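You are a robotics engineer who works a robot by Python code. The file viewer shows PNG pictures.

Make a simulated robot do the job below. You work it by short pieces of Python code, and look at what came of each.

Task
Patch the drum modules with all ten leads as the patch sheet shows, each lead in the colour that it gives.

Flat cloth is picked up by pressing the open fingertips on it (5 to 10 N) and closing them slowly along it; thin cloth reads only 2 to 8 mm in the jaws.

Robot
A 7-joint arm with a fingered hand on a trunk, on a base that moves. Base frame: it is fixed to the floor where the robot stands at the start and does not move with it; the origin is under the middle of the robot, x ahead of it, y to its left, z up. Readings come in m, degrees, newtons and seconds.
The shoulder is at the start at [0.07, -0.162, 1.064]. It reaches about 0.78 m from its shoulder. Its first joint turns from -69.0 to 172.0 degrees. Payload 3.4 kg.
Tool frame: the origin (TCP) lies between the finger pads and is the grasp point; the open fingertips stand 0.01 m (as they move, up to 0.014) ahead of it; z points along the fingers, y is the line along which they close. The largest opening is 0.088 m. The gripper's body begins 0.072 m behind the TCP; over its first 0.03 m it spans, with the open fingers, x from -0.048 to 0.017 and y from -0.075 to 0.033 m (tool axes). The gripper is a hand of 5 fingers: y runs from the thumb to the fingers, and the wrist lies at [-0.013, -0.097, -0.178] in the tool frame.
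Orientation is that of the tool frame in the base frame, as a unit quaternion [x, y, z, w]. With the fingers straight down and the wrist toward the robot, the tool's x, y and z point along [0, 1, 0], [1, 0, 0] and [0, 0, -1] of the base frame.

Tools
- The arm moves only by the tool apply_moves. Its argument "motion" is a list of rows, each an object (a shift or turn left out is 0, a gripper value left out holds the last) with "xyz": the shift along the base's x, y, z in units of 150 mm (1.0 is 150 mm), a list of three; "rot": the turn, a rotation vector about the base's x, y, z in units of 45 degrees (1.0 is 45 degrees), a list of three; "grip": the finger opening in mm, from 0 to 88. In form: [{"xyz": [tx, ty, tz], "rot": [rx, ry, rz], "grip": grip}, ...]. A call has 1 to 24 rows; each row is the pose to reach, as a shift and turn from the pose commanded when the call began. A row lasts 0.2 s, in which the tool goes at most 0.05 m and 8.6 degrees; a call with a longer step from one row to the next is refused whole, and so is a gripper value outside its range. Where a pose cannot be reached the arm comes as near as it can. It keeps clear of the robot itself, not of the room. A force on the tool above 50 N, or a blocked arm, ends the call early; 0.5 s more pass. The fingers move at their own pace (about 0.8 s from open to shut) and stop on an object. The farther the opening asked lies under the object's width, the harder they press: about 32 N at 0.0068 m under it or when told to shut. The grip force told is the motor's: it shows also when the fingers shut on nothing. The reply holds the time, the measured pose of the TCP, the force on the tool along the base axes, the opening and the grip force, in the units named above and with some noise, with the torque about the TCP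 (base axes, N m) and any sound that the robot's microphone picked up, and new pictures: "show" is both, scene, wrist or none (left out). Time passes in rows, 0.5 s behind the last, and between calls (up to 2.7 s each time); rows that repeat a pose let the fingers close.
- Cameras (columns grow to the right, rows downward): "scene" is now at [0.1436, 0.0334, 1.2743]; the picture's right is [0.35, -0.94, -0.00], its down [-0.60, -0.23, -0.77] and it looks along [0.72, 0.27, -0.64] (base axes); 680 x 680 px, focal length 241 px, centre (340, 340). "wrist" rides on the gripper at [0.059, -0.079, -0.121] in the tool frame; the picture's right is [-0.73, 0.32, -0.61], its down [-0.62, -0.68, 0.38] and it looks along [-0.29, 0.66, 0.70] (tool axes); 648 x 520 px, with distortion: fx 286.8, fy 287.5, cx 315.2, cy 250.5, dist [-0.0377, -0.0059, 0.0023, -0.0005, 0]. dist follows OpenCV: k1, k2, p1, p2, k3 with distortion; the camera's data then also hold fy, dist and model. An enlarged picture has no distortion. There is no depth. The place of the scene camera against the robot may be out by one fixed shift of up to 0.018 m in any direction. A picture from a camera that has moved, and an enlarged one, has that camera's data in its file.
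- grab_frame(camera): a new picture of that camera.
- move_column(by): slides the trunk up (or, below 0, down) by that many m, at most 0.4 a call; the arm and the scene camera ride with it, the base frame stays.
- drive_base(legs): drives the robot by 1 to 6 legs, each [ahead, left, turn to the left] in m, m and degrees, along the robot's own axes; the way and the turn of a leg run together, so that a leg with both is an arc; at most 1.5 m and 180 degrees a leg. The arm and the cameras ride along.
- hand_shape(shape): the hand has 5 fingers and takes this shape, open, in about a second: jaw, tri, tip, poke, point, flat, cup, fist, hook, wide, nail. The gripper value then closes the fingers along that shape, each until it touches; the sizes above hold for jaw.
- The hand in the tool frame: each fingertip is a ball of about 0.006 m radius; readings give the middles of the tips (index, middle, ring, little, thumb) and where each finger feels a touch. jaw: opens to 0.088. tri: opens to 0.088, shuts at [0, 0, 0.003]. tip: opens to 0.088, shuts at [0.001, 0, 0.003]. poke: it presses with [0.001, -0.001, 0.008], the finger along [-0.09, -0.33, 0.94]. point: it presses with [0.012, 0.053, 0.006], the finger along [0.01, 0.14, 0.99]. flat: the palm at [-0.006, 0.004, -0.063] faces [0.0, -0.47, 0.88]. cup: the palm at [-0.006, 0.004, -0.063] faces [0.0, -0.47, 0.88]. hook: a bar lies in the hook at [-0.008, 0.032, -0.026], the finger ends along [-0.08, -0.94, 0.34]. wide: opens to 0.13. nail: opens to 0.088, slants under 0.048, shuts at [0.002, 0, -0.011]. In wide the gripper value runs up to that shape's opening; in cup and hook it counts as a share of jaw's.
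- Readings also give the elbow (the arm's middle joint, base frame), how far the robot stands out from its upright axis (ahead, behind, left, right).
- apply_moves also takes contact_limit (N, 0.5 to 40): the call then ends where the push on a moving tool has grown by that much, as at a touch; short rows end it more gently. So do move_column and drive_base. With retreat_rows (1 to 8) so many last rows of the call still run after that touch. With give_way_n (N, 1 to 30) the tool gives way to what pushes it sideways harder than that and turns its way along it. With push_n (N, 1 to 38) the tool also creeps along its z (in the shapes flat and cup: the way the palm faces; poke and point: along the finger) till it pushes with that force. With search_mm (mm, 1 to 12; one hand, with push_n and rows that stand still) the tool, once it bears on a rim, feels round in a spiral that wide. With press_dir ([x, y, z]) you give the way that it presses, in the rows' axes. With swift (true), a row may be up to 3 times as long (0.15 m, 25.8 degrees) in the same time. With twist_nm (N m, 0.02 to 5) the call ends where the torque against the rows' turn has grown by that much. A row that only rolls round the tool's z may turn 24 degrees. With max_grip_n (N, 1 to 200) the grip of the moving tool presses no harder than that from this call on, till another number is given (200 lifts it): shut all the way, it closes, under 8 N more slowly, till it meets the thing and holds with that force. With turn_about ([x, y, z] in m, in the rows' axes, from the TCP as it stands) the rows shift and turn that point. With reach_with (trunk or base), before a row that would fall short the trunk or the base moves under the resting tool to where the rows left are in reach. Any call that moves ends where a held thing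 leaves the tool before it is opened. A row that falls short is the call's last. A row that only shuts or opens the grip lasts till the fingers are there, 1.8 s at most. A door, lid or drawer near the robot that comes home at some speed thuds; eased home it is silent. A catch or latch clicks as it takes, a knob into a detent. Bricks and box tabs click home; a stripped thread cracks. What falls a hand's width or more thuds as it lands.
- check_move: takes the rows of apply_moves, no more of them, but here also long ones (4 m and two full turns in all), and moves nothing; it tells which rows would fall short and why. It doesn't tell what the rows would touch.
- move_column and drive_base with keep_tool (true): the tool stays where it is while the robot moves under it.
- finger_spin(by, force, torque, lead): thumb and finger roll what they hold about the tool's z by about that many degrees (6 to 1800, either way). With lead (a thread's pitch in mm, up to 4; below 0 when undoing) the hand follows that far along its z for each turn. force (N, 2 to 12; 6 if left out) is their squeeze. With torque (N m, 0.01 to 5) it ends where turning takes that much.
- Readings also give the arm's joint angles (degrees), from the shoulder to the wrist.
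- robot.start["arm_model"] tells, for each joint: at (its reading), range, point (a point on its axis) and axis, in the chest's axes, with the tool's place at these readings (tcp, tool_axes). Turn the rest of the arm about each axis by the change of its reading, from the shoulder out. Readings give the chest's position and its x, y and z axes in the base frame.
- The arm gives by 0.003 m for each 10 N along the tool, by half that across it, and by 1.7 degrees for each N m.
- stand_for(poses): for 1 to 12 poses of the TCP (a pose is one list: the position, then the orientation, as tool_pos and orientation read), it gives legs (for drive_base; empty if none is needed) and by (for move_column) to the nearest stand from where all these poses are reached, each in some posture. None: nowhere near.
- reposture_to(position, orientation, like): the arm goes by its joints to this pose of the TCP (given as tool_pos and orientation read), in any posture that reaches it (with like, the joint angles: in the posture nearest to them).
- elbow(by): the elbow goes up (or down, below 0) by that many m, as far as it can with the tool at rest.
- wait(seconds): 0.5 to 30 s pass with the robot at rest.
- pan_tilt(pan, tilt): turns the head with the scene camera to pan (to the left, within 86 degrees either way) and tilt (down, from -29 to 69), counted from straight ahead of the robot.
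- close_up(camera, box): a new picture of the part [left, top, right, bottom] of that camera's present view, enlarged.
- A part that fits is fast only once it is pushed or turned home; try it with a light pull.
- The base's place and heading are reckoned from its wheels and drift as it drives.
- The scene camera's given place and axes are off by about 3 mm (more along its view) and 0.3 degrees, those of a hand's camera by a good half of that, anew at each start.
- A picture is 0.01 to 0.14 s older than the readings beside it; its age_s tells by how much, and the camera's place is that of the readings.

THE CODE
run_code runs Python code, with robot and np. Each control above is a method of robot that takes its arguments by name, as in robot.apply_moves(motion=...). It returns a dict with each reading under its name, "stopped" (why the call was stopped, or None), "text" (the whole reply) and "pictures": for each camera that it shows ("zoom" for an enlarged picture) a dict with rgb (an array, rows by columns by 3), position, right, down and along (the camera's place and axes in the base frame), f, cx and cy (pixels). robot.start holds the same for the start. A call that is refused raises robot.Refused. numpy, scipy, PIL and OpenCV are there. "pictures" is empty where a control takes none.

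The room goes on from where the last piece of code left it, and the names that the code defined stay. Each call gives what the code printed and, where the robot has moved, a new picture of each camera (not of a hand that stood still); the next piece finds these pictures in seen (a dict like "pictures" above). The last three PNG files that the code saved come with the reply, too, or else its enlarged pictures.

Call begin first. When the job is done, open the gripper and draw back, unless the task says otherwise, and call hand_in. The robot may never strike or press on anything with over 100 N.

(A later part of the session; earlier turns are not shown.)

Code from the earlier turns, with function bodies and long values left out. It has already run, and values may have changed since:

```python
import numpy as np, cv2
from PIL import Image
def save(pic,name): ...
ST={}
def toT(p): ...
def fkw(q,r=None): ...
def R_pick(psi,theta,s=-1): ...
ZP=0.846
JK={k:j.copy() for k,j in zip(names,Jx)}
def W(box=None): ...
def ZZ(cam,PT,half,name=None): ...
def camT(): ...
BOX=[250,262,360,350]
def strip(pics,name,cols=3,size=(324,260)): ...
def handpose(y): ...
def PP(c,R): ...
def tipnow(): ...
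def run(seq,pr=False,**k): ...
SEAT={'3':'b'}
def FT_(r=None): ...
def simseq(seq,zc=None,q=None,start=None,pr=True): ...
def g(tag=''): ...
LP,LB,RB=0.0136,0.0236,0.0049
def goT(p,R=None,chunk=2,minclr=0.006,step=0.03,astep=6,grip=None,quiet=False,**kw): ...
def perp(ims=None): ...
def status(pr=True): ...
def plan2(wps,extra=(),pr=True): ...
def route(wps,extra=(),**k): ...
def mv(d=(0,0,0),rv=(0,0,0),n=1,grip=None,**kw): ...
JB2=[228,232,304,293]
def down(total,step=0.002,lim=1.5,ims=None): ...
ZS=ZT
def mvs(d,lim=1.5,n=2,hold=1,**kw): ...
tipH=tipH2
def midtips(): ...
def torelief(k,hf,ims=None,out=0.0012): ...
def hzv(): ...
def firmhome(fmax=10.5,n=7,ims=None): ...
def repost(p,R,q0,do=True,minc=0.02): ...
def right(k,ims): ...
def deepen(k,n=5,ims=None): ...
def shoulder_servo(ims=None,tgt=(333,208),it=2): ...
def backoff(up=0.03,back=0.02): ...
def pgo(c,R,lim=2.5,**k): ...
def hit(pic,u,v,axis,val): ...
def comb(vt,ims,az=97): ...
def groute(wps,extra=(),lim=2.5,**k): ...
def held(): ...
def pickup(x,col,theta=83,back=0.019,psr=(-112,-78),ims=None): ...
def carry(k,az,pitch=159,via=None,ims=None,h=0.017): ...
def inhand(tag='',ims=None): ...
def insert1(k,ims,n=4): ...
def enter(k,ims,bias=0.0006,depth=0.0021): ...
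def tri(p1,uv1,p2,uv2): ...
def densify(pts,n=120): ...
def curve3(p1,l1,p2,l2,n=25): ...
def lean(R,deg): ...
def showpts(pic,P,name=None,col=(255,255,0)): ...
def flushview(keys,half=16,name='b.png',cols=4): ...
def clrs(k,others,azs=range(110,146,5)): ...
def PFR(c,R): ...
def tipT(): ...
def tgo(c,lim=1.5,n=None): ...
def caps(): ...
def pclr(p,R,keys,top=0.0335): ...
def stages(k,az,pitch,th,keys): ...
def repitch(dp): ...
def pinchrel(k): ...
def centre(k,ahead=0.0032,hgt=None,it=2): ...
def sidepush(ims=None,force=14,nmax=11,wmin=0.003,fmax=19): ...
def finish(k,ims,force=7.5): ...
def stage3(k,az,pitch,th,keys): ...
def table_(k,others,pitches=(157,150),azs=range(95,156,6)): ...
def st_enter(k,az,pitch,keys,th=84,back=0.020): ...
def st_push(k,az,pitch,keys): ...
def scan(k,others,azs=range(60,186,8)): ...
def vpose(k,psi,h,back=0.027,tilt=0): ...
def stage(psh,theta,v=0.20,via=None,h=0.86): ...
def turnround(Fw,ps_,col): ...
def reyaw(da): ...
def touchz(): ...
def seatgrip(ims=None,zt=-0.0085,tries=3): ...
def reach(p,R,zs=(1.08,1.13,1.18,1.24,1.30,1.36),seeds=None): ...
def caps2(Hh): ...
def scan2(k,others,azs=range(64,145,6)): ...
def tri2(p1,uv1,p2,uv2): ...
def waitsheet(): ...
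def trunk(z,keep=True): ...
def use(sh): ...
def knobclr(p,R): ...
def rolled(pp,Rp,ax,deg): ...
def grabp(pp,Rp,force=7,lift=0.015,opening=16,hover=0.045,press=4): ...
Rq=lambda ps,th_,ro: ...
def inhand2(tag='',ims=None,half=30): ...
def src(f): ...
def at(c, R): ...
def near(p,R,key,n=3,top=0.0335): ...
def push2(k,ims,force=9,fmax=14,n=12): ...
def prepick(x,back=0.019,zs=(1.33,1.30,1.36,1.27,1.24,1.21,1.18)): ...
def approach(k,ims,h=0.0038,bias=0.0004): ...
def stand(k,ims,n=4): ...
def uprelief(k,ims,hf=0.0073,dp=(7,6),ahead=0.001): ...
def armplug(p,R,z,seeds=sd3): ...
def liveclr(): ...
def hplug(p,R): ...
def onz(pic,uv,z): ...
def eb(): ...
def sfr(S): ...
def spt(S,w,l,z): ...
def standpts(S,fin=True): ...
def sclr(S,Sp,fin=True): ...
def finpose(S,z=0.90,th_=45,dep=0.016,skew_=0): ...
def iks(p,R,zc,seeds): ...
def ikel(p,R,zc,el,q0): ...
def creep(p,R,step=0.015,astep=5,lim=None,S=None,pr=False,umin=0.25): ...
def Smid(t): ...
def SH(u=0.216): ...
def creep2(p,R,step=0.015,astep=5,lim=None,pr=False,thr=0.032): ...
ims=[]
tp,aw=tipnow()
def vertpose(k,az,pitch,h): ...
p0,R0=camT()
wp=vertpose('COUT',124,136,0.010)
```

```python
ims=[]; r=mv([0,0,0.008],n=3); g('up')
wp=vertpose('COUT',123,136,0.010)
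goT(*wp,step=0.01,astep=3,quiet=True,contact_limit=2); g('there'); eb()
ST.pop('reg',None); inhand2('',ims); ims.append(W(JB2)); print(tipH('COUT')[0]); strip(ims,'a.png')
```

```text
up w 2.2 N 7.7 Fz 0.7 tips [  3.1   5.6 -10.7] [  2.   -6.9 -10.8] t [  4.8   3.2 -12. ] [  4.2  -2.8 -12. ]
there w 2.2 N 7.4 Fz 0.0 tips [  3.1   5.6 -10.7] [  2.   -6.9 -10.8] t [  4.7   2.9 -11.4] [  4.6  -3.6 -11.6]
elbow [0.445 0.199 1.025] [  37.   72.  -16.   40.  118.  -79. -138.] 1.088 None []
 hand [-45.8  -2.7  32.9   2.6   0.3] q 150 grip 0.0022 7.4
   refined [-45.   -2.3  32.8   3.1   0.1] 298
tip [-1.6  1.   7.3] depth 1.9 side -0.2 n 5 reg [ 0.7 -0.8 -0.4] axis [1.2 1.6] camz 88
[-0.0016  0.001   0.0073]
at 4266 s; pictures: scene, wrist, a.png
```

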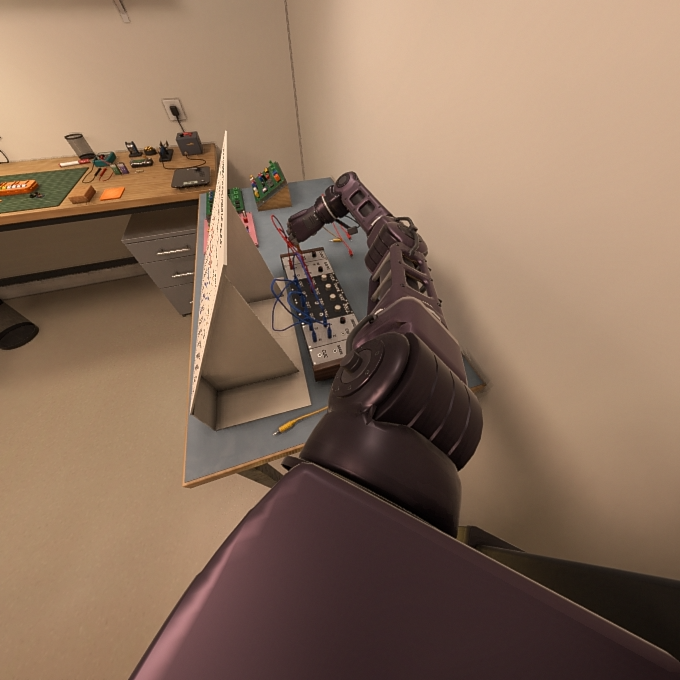

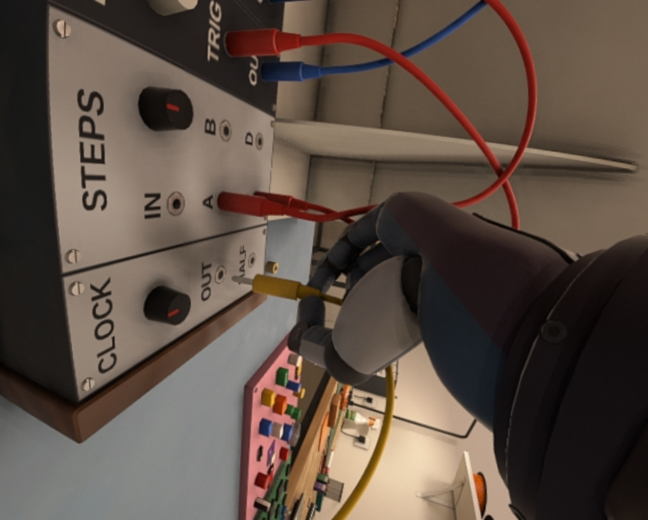

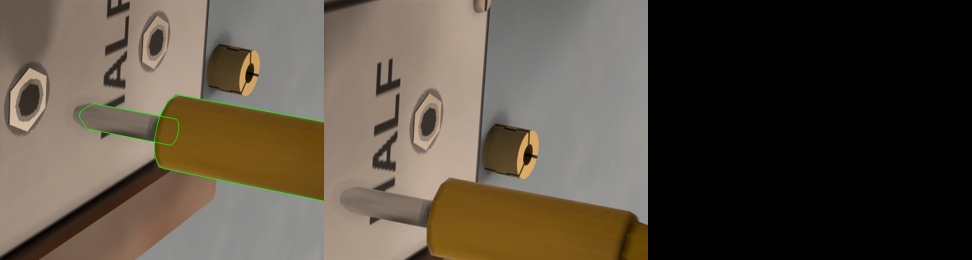

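```python
ims=[]; e=approach('COUT',ims,h=0.003,bias=0.0); ims.append(ZZ('w',[*JK['COUT'],ZP+0.003],18)); strip(ims,'a.png',cols=2)
```

```text
tip [-1.6  1.   7.3] depth 1.9 side -0.2 n 5 reg [ 0.7 -0.8 -0.4] axis [1.2 1.6] camz 88
[ 0.1 -0.4  0.2] None
 hand [-45.9  -2.8  32.9   2.6   0.4] q 152 grip 0.0022 7.5
   refined [-45.7  -2.7  32.9   2.8   0.3] 292
tip [-0.2  0.4  4.6] depth 0.3 side -0.2 n 5 reg [ 1.4 -0.8  0.2] axis [1.8 1.4] camz 86
at 4267 s; pictures: scene, wrist, a.png
```

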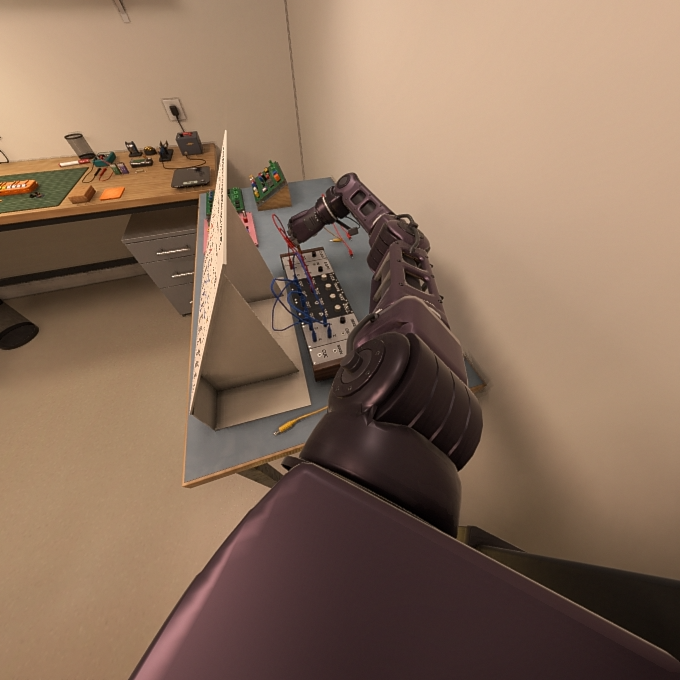

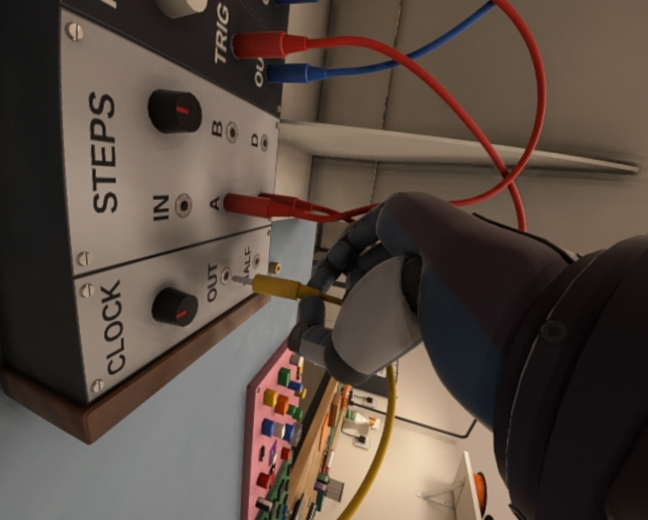

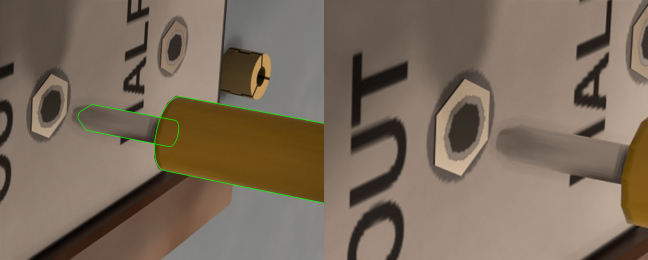

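```python
ims=[]
r,d=down(0.0042,step=0.0014,lim=1.2); ims.append(ZZ('w',[*JK['COUT'],ZP+0.003],18)); tipH('COUT')
r,d=down(0.0028,step=0.0014,lim=1.2); ims.append(ZZ('w',[*JK['COUT'],ZP+0.003],18)); g(''); strip(ims,'a.png',cols=2)
```

```text
1.4 [-0.3, -0.1, -0.7] None 0.0022 | 2.8 [0.0, -0.9, 0.3] None 0.0022 | 4.2 [-0.8, -0.7, 0.5] None 0.0022 | 
tip [-0.1  0.1 -0.4] depth 0.2 side -0.1 n 5 reg [ 2.2 -1.2 -0.9] axis [1.9 1.3] camz 81
1.4 [-0.3, -0.5, -0.3] None 0.0022 | 2.8 [0.1, -0.1, 0.0] None 0.002 | 
 w 2.0 N 7.4 Fz 0.0 tips [  3.1   5.6 -10.7] [  2.   -6.9 -10.8] t [  5.    3.2 -12.6] [  3.7  -3.  -11.3]
at 4271 s; pictures: scene, wrist, a.png
```

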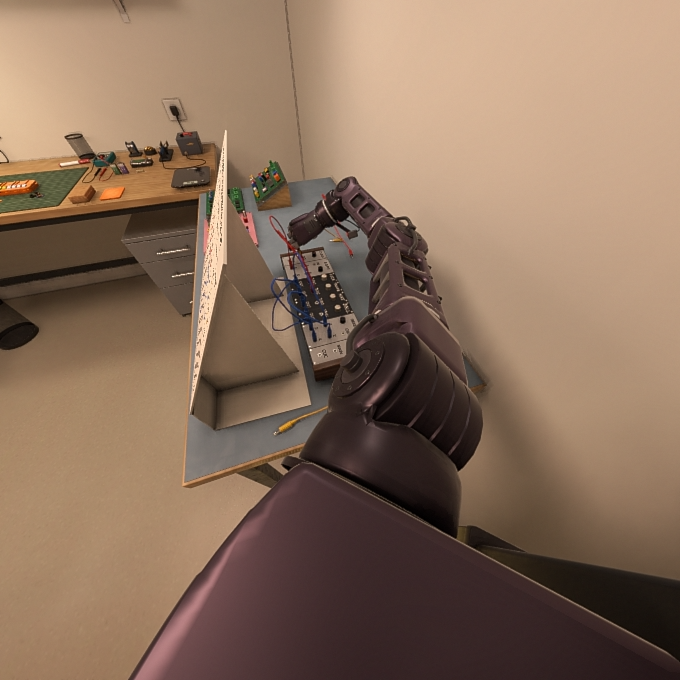

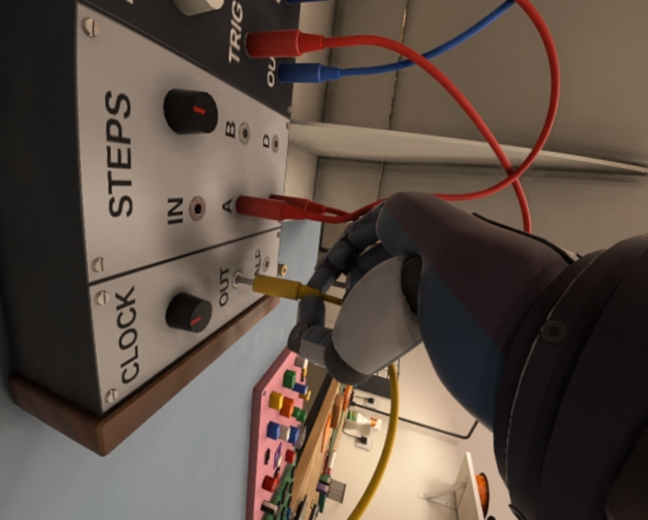

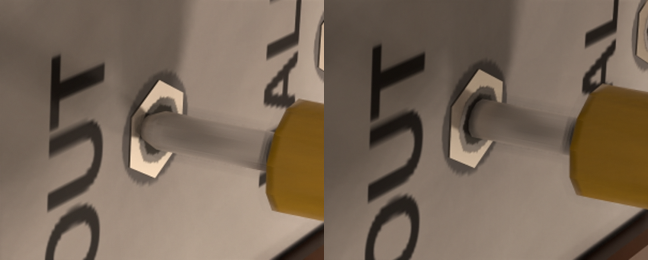

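```python
ims=[]
r,d=down(0.007,step=0.0014,lim=2.0); ims.append(W(BOX)); g(''); pinchrel('COUT'); ims.append(W(JB2)); strip(ims,'a.png',cols=2)
```

```text
1.4 [-0.3, -0.3, 2.4] None 0.0022 | 2.8 [-0.1, -0.3, 2.4] None 0.0026 | 4.2 [-0.3, -0.7, 1.9] None 0.0026 | 5.6 [-0.7, 0.1, 2.3] None 0.0026 | 7.0 [0.3, 0.0, 4.3] None 0.0027 | 
 w 2.7 N 7.4 Fz 4.3 tips [  3.1   5.6 -10.7] [  1.5  -7.1 -11.9] t [  4.    2.2 -11.9] [  3.9  -3.2 -12.2]
n 5 jack ahead -1.9 side -1.8 pinch height 38.1
at 4274 s; pictures: scene, wrist, a.png
```

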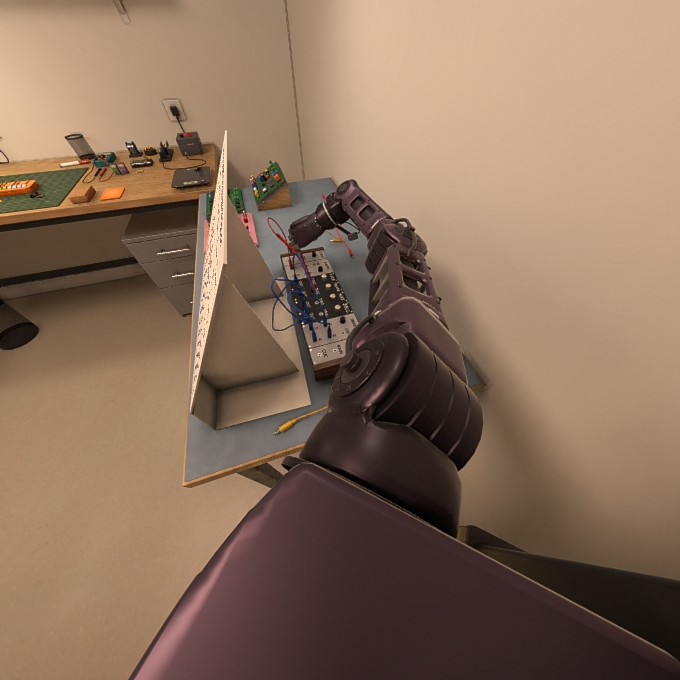

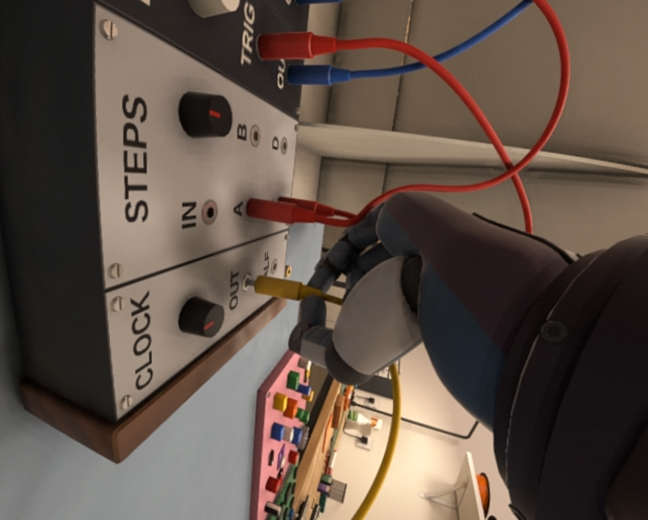

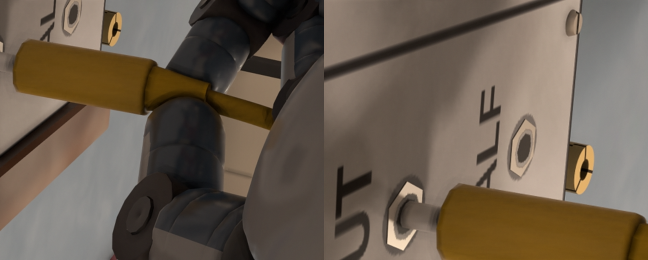

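```python
ims=[]; ok=push2('COUT',ims,force=8,n=14); g(''); ims.append(W(BOX)); strip(ims,'a.png',cols=2); eb()
```

```text
firm w 2.6 N 7.6 Fz 4.7 tips [  3.1   5.6 -10.7] [  1.5  -7.1 -11.9] t [  3.7   3.4 -12. ] [  2.3  -3.1 -12.5]
0 [0.1 0.8 4.5] 0.0027 [] | 1 [-1.   1.   6.9] 0.0028 [] | 2 [-1.9  2.5  5.2] 0.001 [] | snap False
unloaded [-2.0, 1.8, 0.1]
 w 0.0 N 7.8 Fz 0.1 tips [  5.7   4.4 -12.1] [  0.9  -4.5 -12.5] t [  4.7   1.  -10. ] [  2.5  -1.5 -12.2]
elbow [0.443 0.197 1.021] [  37.   72.  -20.   39.  122.  -77. -141.] 1.086 None []
at 4279 s; pictures: scene, wrist, a.png
```

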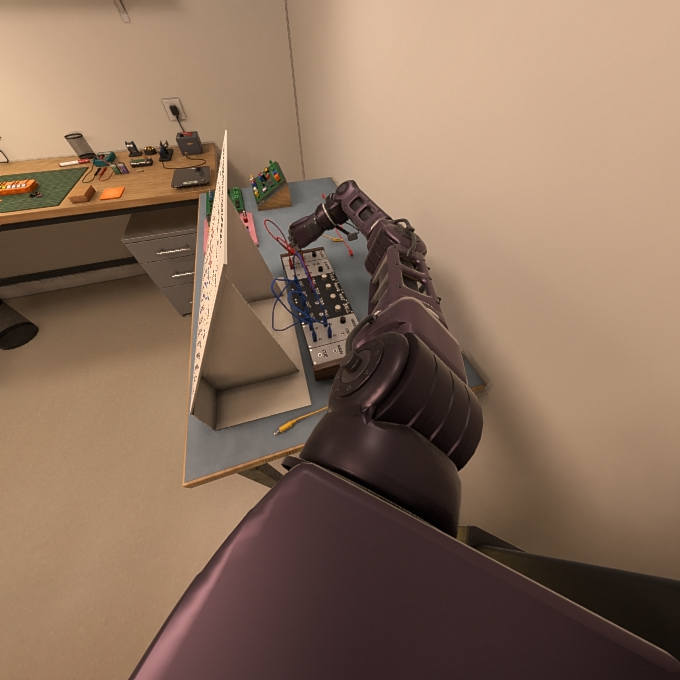

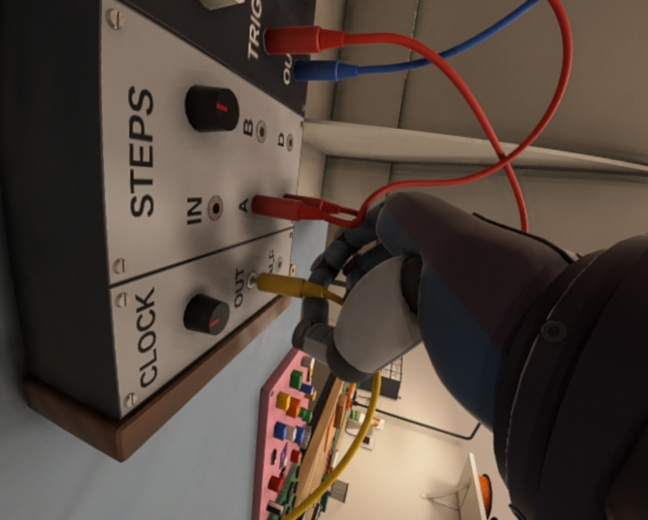

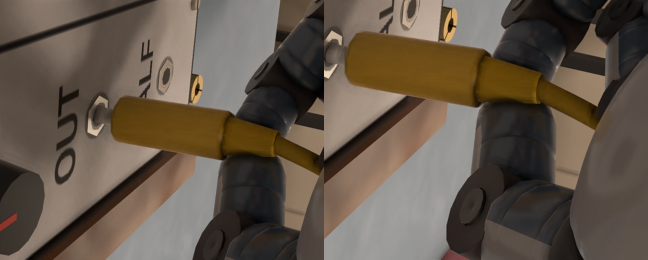

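```python
ims=[]; r=mv(grip=11,n=4,max_grip_n=5); g('open'); print(FT_().round(1))
d=centre('COUT',ahead=0.0012,hgt=0.0055+0.0275,it=3); pinchrel('COUT')
ST['y']=np.array([-46,-1,0.027,-0.002,-0.001]); o=perp(ims); ims.append(W(BOX)); ims.append(W([215,235,345,339])); strip(ims,'a.png')
```

```text
open w 12.6 N 0.1 Fz 1.1 tips [  2.   11.5 -10. ] [  1.5 -12.8 -10.7] t None None
[0.  0.4 1.1]
n 5 jack ahead -3.9 side -1.3 pinch height 35.5
n 5 jack ahead 0.6 side 0.5 pinch height 33.6
n 5 jack ahead 2.2 side -0.3 pinch height 32.6
n 5 jack ahead 0.7 side -0.9 pinch height 32.5
 hand [-46.9   0.   27.4  -3.8   0.5] q 160 grip 0.0112 0.0
outward offset mm 2.4 back 27.0
at 4287 s; pictures: scene, wrist, a.png
```

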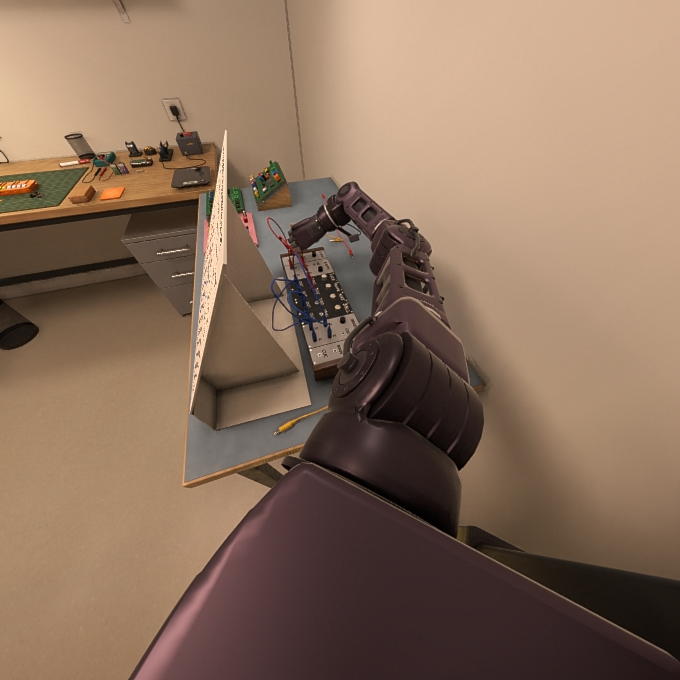

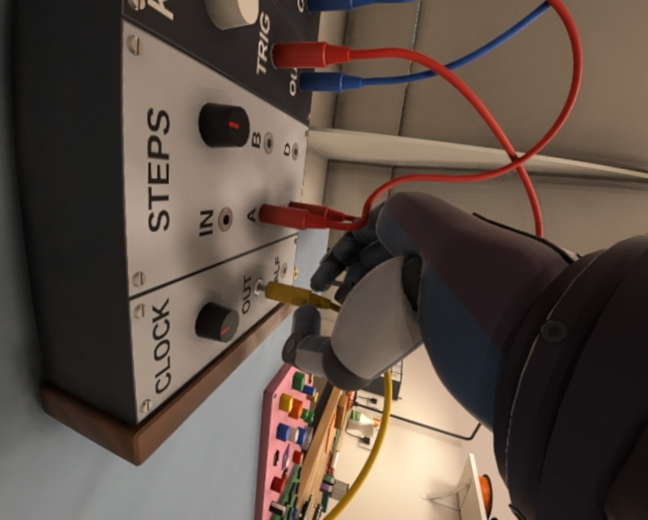

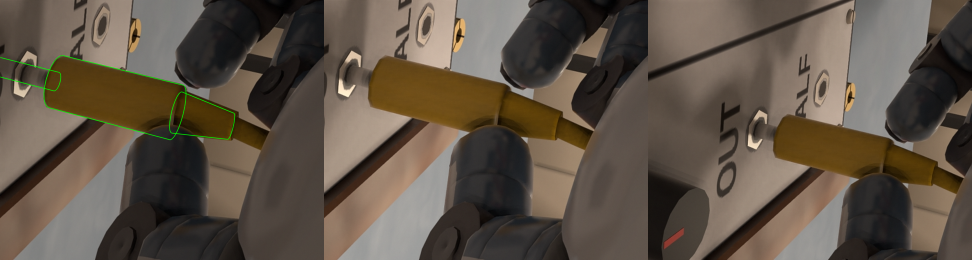

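```python
ims=[]; mvs(hzv()*0.0007+[0,0,0.0005],lim=0); pinchrel('COUT')
r=mv(grip=0,n=6,max_grip_n=4); g('4N'); print(FT_().round(1)); ims.append(W(BOX)); strip(ims,'a.png',cols=2)
```

```text
n 5 jack ahead -0.2 side -0.8 pinch height 32.0
4N w 4.4 N 4.0 Fz 2.2 tips [  2.8   6.7 -11.2] [  2.  -10.1 -11.5] t [ 3.7  3.9 -8.4] [ 4.3 -6.4 -8.3]
[-0.1  0.4  2.2]
at 4292 s; pictures: scene, wrist, a.png
```

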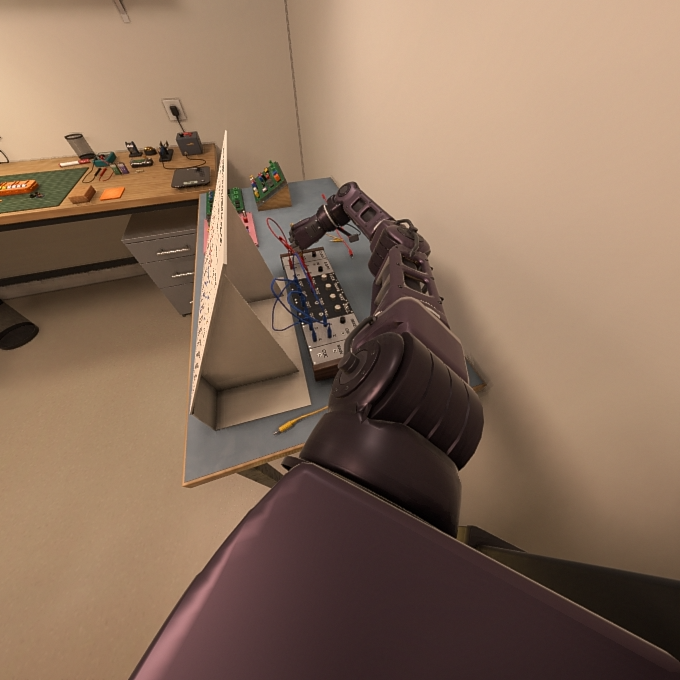

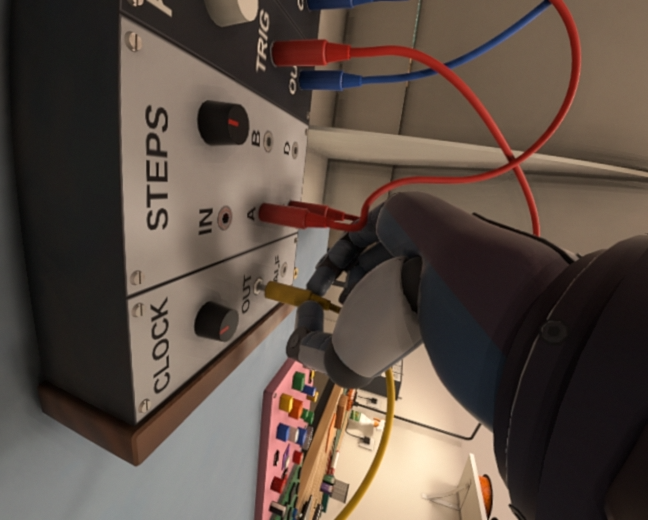

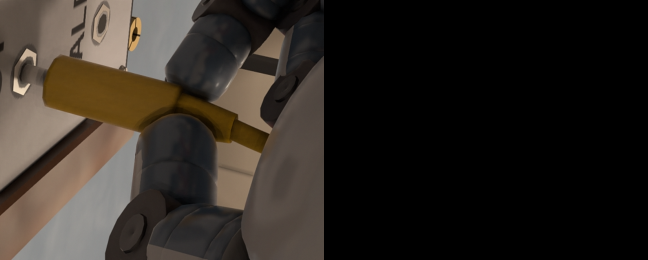

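```python
ims=[]; ok=push2('COUT',ims,force=9,n=14); g(''); ims.append(W(BOX)); strip(ims,'a.png',cols=2); eb()
```

```text
firm w 3.9 N 9.4 Fz 2.0 tips [  3.3   7.4 -10.3] [  2.  -10.1 -11.5] t [ 5.1  4.1 -6.7] [ 5.1 -5.4 -6.6]
0 [-0.8  0.2  3.1] 0.0039 [] | 1 [0.  0.  4.5] 0.0039 [] | 2 [-0.3 -0.8  7.4] 0.004 [] | 3 [-0.6  0.4  6.7] 0.004 [] | 4 [-1.3  0.1  8.3] 0.0044 [] | 5 [-0.2  0.4  8.2] 0.0044 [] | 6 [ 0.2  0.5 10.7] 0.0045 [] | 7 [-0.4 -0.4 11.3] 0.0046 [] | 8 [-1.6 -1.4  9.4] 0.0046 [] | 9 [ 0.2 -0.3  9.1] 0.0046 ['heard: snap'] | 10 [ 0.6  0.4 10. ] 0.0047 [] | 11 [-0.2  0.1 12.3] 0.0048 [] | snap True
unloaded [-1.3, -1.2, 0.7]
 w 3.8 N 9.1 Fz 0.7 tips [  3.3   7.4 -10.3] [  0.8  -9.9 -11.5] t [ 4.3  4.1 -7.1] [ 3.1 -5.4 -8.7]
elbow [0.45  0.197 1.017] [  33.   72.  -18.   40.  124.  -76. -142.] 1.088 None []
at 4303 s; pictures: scene, wrist, a.png
```

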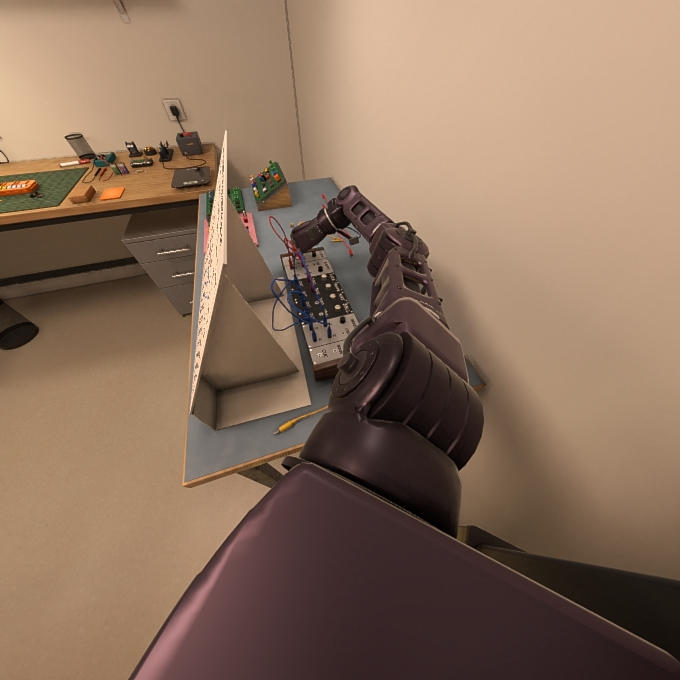

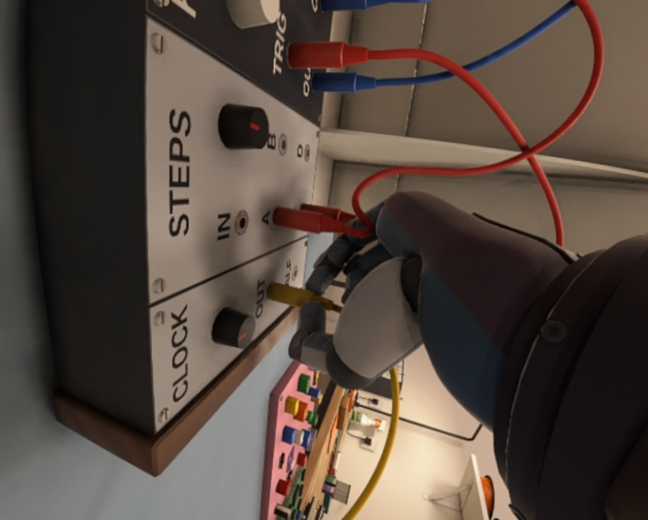

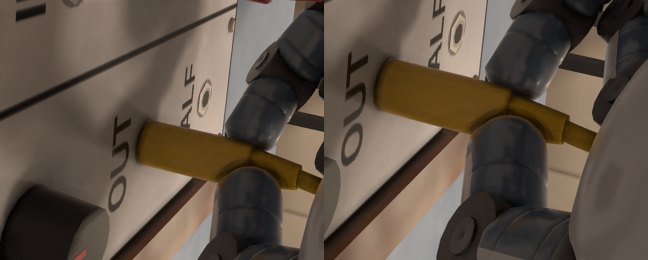

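```python
r=mv(grip=14,n=4,max_grip_n=5); g('open'); hz=hzv()
r=mv(-hz*0.008+[0,0,0.008],n=3,contact_limit=2); print(FT_().round(1),r['stopped'])
r=mv(-hz*0.02+[0,0,0.012],n=4,contact_limit=2); print(FT_().round(1),r['stopped'])
r=mv(-hz*0.03+[0,0,0.015],n=4,contact_limit=2); print(FT_().round(1),r['stopped']); eb(); status()
```

```text
open w 16.0 N 0.1 Fz 1.2 tips [ 2.6 14.  -9.3] [  1.2 -13.5 -11. ] t None None
[-0.  -0.5 -0.1] None
[-0.9  0.6  0.4] None
[ 0.1 -0.2 -0.1] None
elbow [0.518 0.148 1.036] [ -31.   78.   38.   63.  131.  -71. -135.] 1.09 None []
TCP [0.34  0.459 0.9  ] zc 1.09 J [ -31.   78.   38.   63.  131.  -71. -135.] arm {'wall': 0.026} hand {}
at 4309 s; pictures: scene, wrist
```

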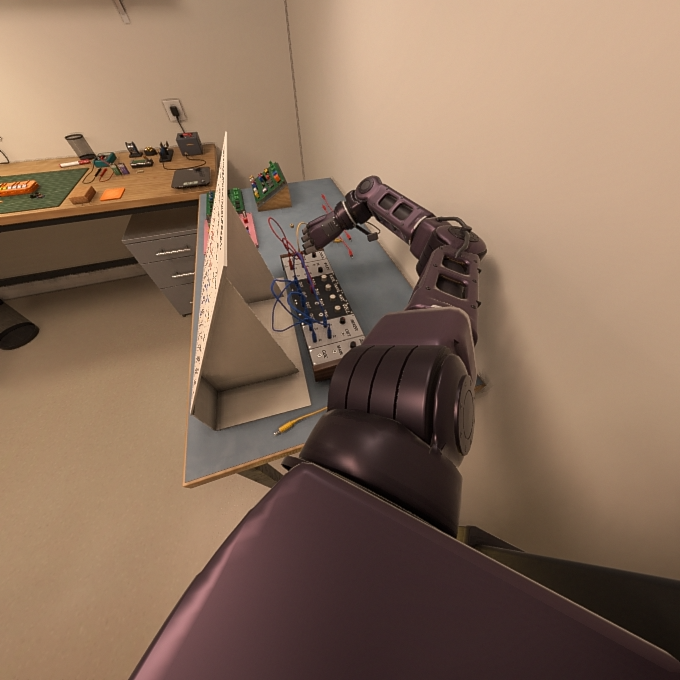

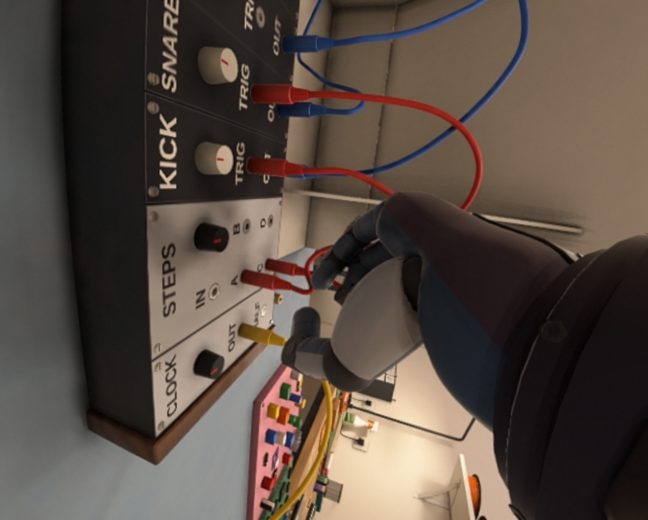

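```python
route([PP([0.39,0.40,0.93],R_pick(-75,130,1))],step=0.02,astep=5,contact_limit=3); eb()
a=ZZ('h',[0.42,0.54,0.82],60); b=ZZ('w',[0.33,0.47,0.88],150); save(a['rgb'],'a.png') if False else None
Image.fromarray(a['rgb']).save('a.png'); Image.fromarray(b['rgb']).save('b.png')
```

```text
plan2 ['.', ('z', 1.23), '.', ('z', 1.3), '.'] margin 0.027 t 4.3
TCP [0.389 0.409 0.923] zc 1.3 J [  -6.   38.   54.   68.   76.  -80. -129.] arm {} hand {}
elbow [0.453 0.074 1.068] [  -6.   38.   54.   68.   76.  -80. -129.] 1.301 None []
at 4329 s; pictures: scene, wrist, a.png, b.png
```

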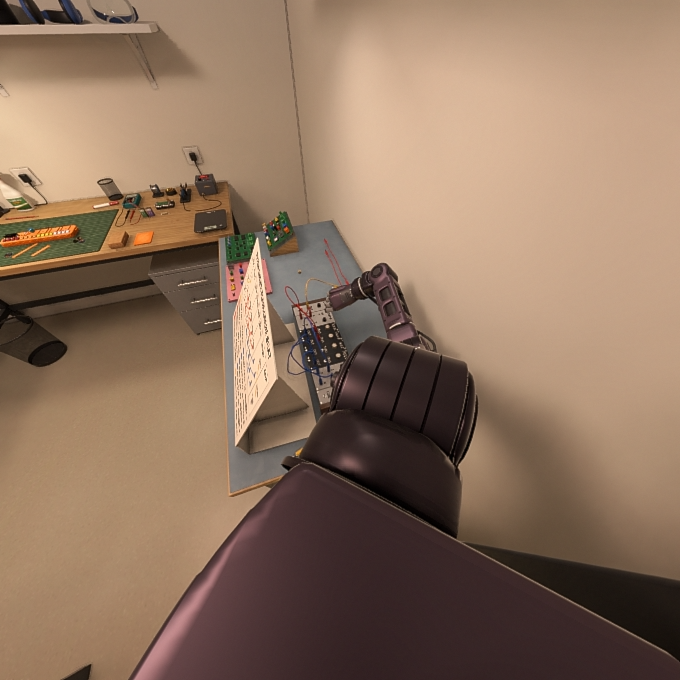

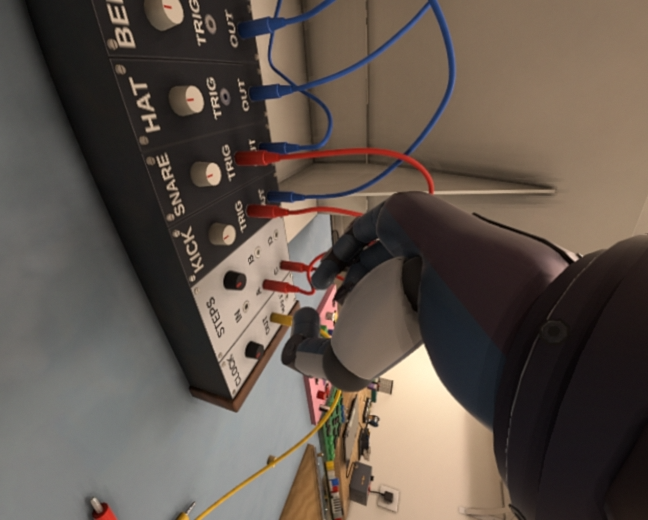

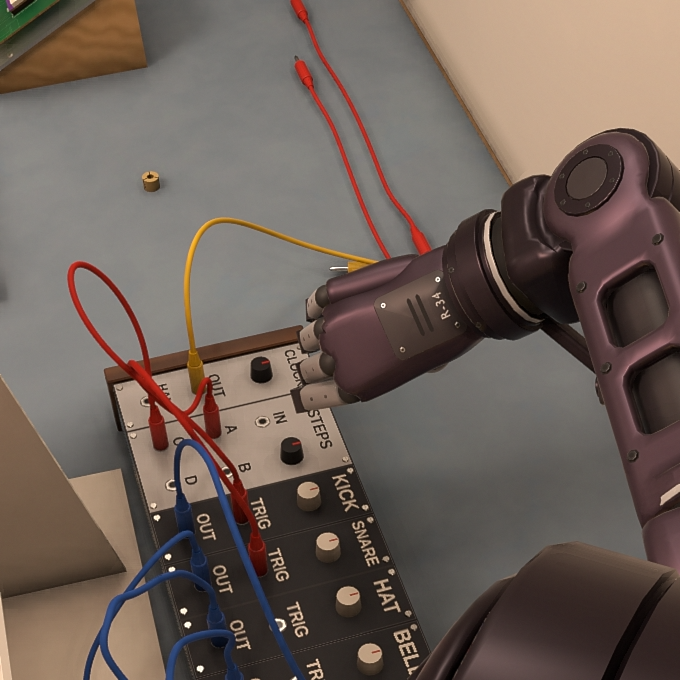

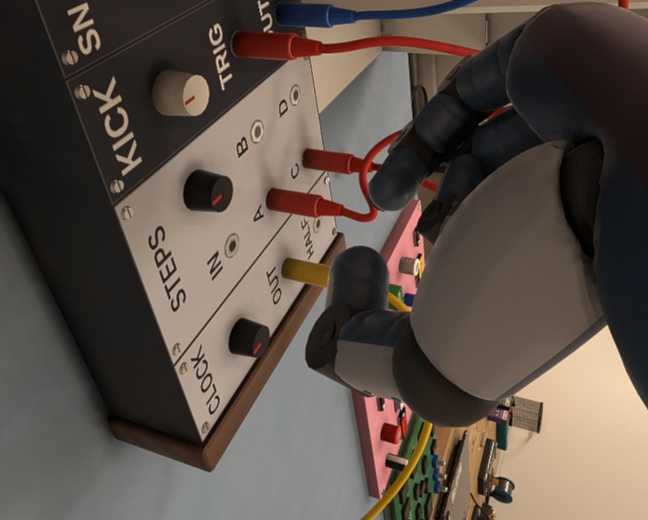

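```python
wps=[PP([0.43,0.36,0.92],R_pick(-100,112,1)),PP([0.44,0.36,0.92],R_pick(-140,98,1)),PP([0.45,0.40,0.91],R_pick(180,90,1))]
s=plan2(wps)
if s: simseq(s)
```

```text
plan2 ['.', '.', '.'] margin 0.063 t 3.7
[0.431 0.366 0.911] [-13.  33.  59.  79.  65. -79. -95.] err 0.0000 arm {} hand {}
[0.442 0.363 0.909] [ -9.  27.  62.  87.  45. -77. -52.] err 0.0000 arm {} hand {}
[0.452 0.4   0.899] [  4.  24.  64.  83.  17. -71. -17.] err 0.0000 arm {} hand {}
at 4329 s; pictures: none, as the robot has not moved
```

```python
run(s,step=0.02,astep=6,contact_limit=3); eb()
a=ZZ('w',[0.43,0.57,0.83],110); Image.fromarray(a['rgb']).save('a.png')
b=ZZ('h',[0.43,0.57,0.82],45); Image.fromarray(b['rgb']).save('b.png')
```

```text
TCP [0.451 0.4   0.899] zc 1.3 J [ -4.  27.  58.  85.  23. -68.  -8.] arm {} hand {}
elbow [0.417 0.047 1.036] [ -4.  27.  58.  85.  23. -68.  -8.] 1.3 None []
at 4345 s; pictures: scene, wrist, a.png, b.png
```

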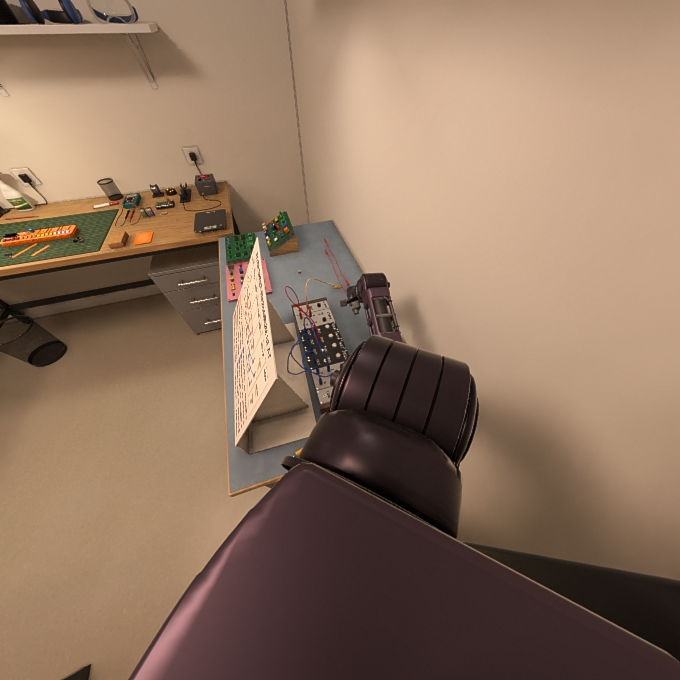

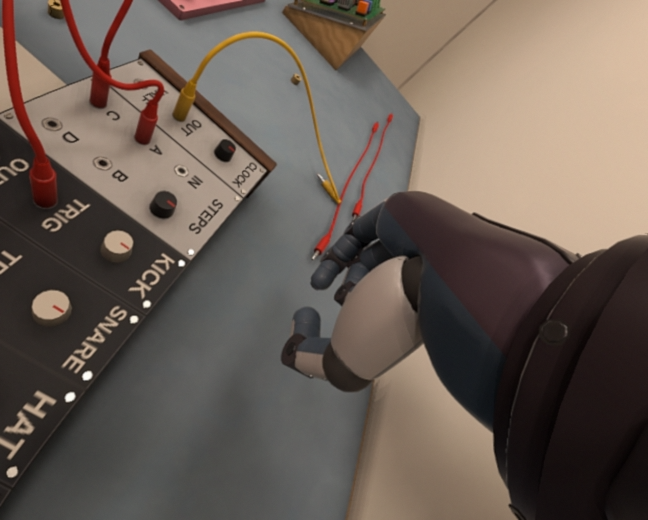

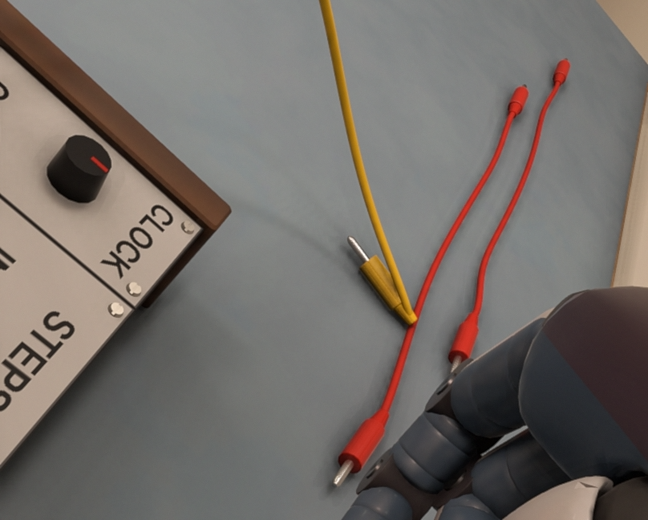

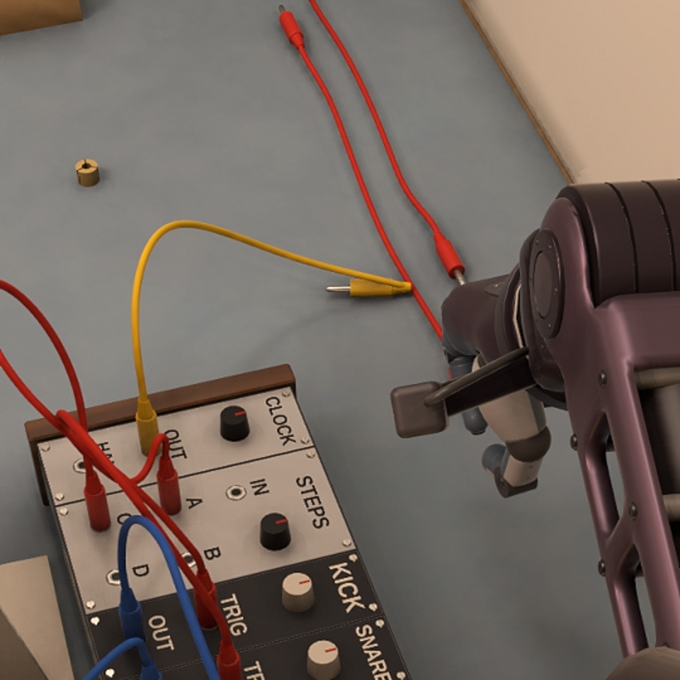

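```python
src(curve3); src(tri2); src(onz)
print(onz(a,(368,265),ZS+RB), onz(a,(350,238),ZS+RB), onz(a,(413,322),ZS+0.003))
print(tri2(a,(368,262),b,(351,288)) if True else '')
```

```text
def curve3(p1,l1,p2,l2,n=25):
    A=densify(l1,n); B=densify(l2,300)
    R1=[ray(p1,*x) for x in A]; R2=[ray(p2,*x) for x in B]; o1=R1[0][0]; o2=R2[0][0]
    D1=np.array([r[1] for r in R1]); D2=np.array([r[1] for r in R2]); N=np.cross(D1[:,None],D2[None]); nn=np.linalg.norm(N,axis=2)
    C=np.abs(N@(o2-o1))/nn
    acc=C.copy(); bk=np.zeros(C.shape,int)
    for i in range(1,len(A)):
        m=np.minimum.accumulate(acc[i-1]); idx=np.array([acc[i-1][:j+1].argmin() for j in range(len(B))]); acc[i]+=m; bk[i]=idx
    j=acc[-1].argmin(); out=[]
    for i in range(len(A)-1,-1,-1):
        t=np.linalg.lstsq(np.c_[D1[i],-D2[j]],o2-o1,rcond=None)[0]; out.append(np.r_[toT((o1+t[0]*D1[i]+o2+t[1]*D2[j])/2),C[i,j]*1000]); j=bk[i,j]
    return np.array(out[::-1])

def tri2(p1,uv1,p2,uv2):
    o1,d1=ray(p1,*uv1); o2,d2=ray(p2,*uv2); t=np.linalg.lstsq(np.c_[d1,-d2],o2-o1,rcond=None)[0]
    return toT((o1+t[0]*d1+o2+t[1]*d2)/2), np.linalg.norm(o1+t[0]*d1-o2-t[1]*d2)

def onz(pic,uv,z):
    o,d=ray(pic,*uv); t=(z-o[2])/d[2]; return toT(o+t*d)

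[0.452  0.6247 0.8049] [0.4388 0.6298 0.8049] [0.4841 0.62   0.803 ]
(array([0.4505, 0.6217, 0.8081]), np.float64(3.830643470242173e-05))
at 4345 s; pictures: none, as the robot has not moved
```

```python
w=robot.grab_frame(camera='wrist')['pictures']['wrist']; wz=ZZ('w',[0.39,0.56,0.88],135); Image.fromarray(wz['rgb']).save('a.png')
```

```text
at 4345 s; pictures: a.png
```

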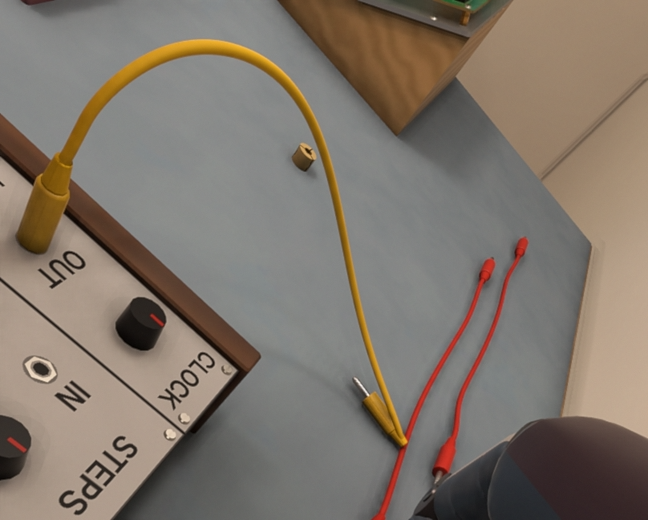

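```python
l1=[(65,160),(85,115),(125,75),(170,52),(215,47),(260,62),(295,93),(320,140),(337,200),(350,270),(366,340),(385,395),(403,440)]
l2=[(143,400),(138,340),(138,285),(148,245),(165,228),(185,223),(215,230),(250,243),(290,257),(330,269),(370,279),(410,286)]
CV=curve3(wz,l1,b,l2,n=22); print(CV.round(3)); print(np.linalg.norm(np.diff(CV[:,:3],axis=0),axis=1).cumsum().round(3))
```

```text
[[0.314 0.501 0.878 0.086]
 [0.314 0.5   0.889 0.045]
 [0.315 0.502 0.898 0.07 ]
 [0.316 0.507 0.905 0.023]
 [0.318 0.514 0.911 0.278]
 [0.32  0.522 0.915 0.303]
 [0.324 0.534 0.918 0.245]
 [0.328 0.546 0.918 0.189]
 [0.334 0.56  0.916 0.093]
 [0.341 0.572 0.912 0.18 ]
 [0.348 0.583 0.906 0.135]
 [0.356 0.593 0.898 0.067]
 [0.365 0.602 0.889 0.118]
 [0.374 0.604 0.881 0.09 ]
 [0.384 0.606 0.873 0.02 ]
 [0.394 0.61  0.862 0.104]
 [0.406 0.617 0.85  0.165]
 [0.419 0.619 0.839 0.026]
 [0.433 0.62  0.83  0.139]
 [0.447 0.616 0.824 0.057]
 [0.462 0.613 0.818 0.324]
 [0.48  0.614 0.809 0.075]]
[0.011 0.02  0.029 0.038 0.048 0.06  0.073 0.088 0.102 0.117 0.132 0.148 0.16  0.173 0.189 0.207 0.224 0.24  0.257 0.274 0.293]
at 4345 s; pictures: none, as the robot has not moved
```

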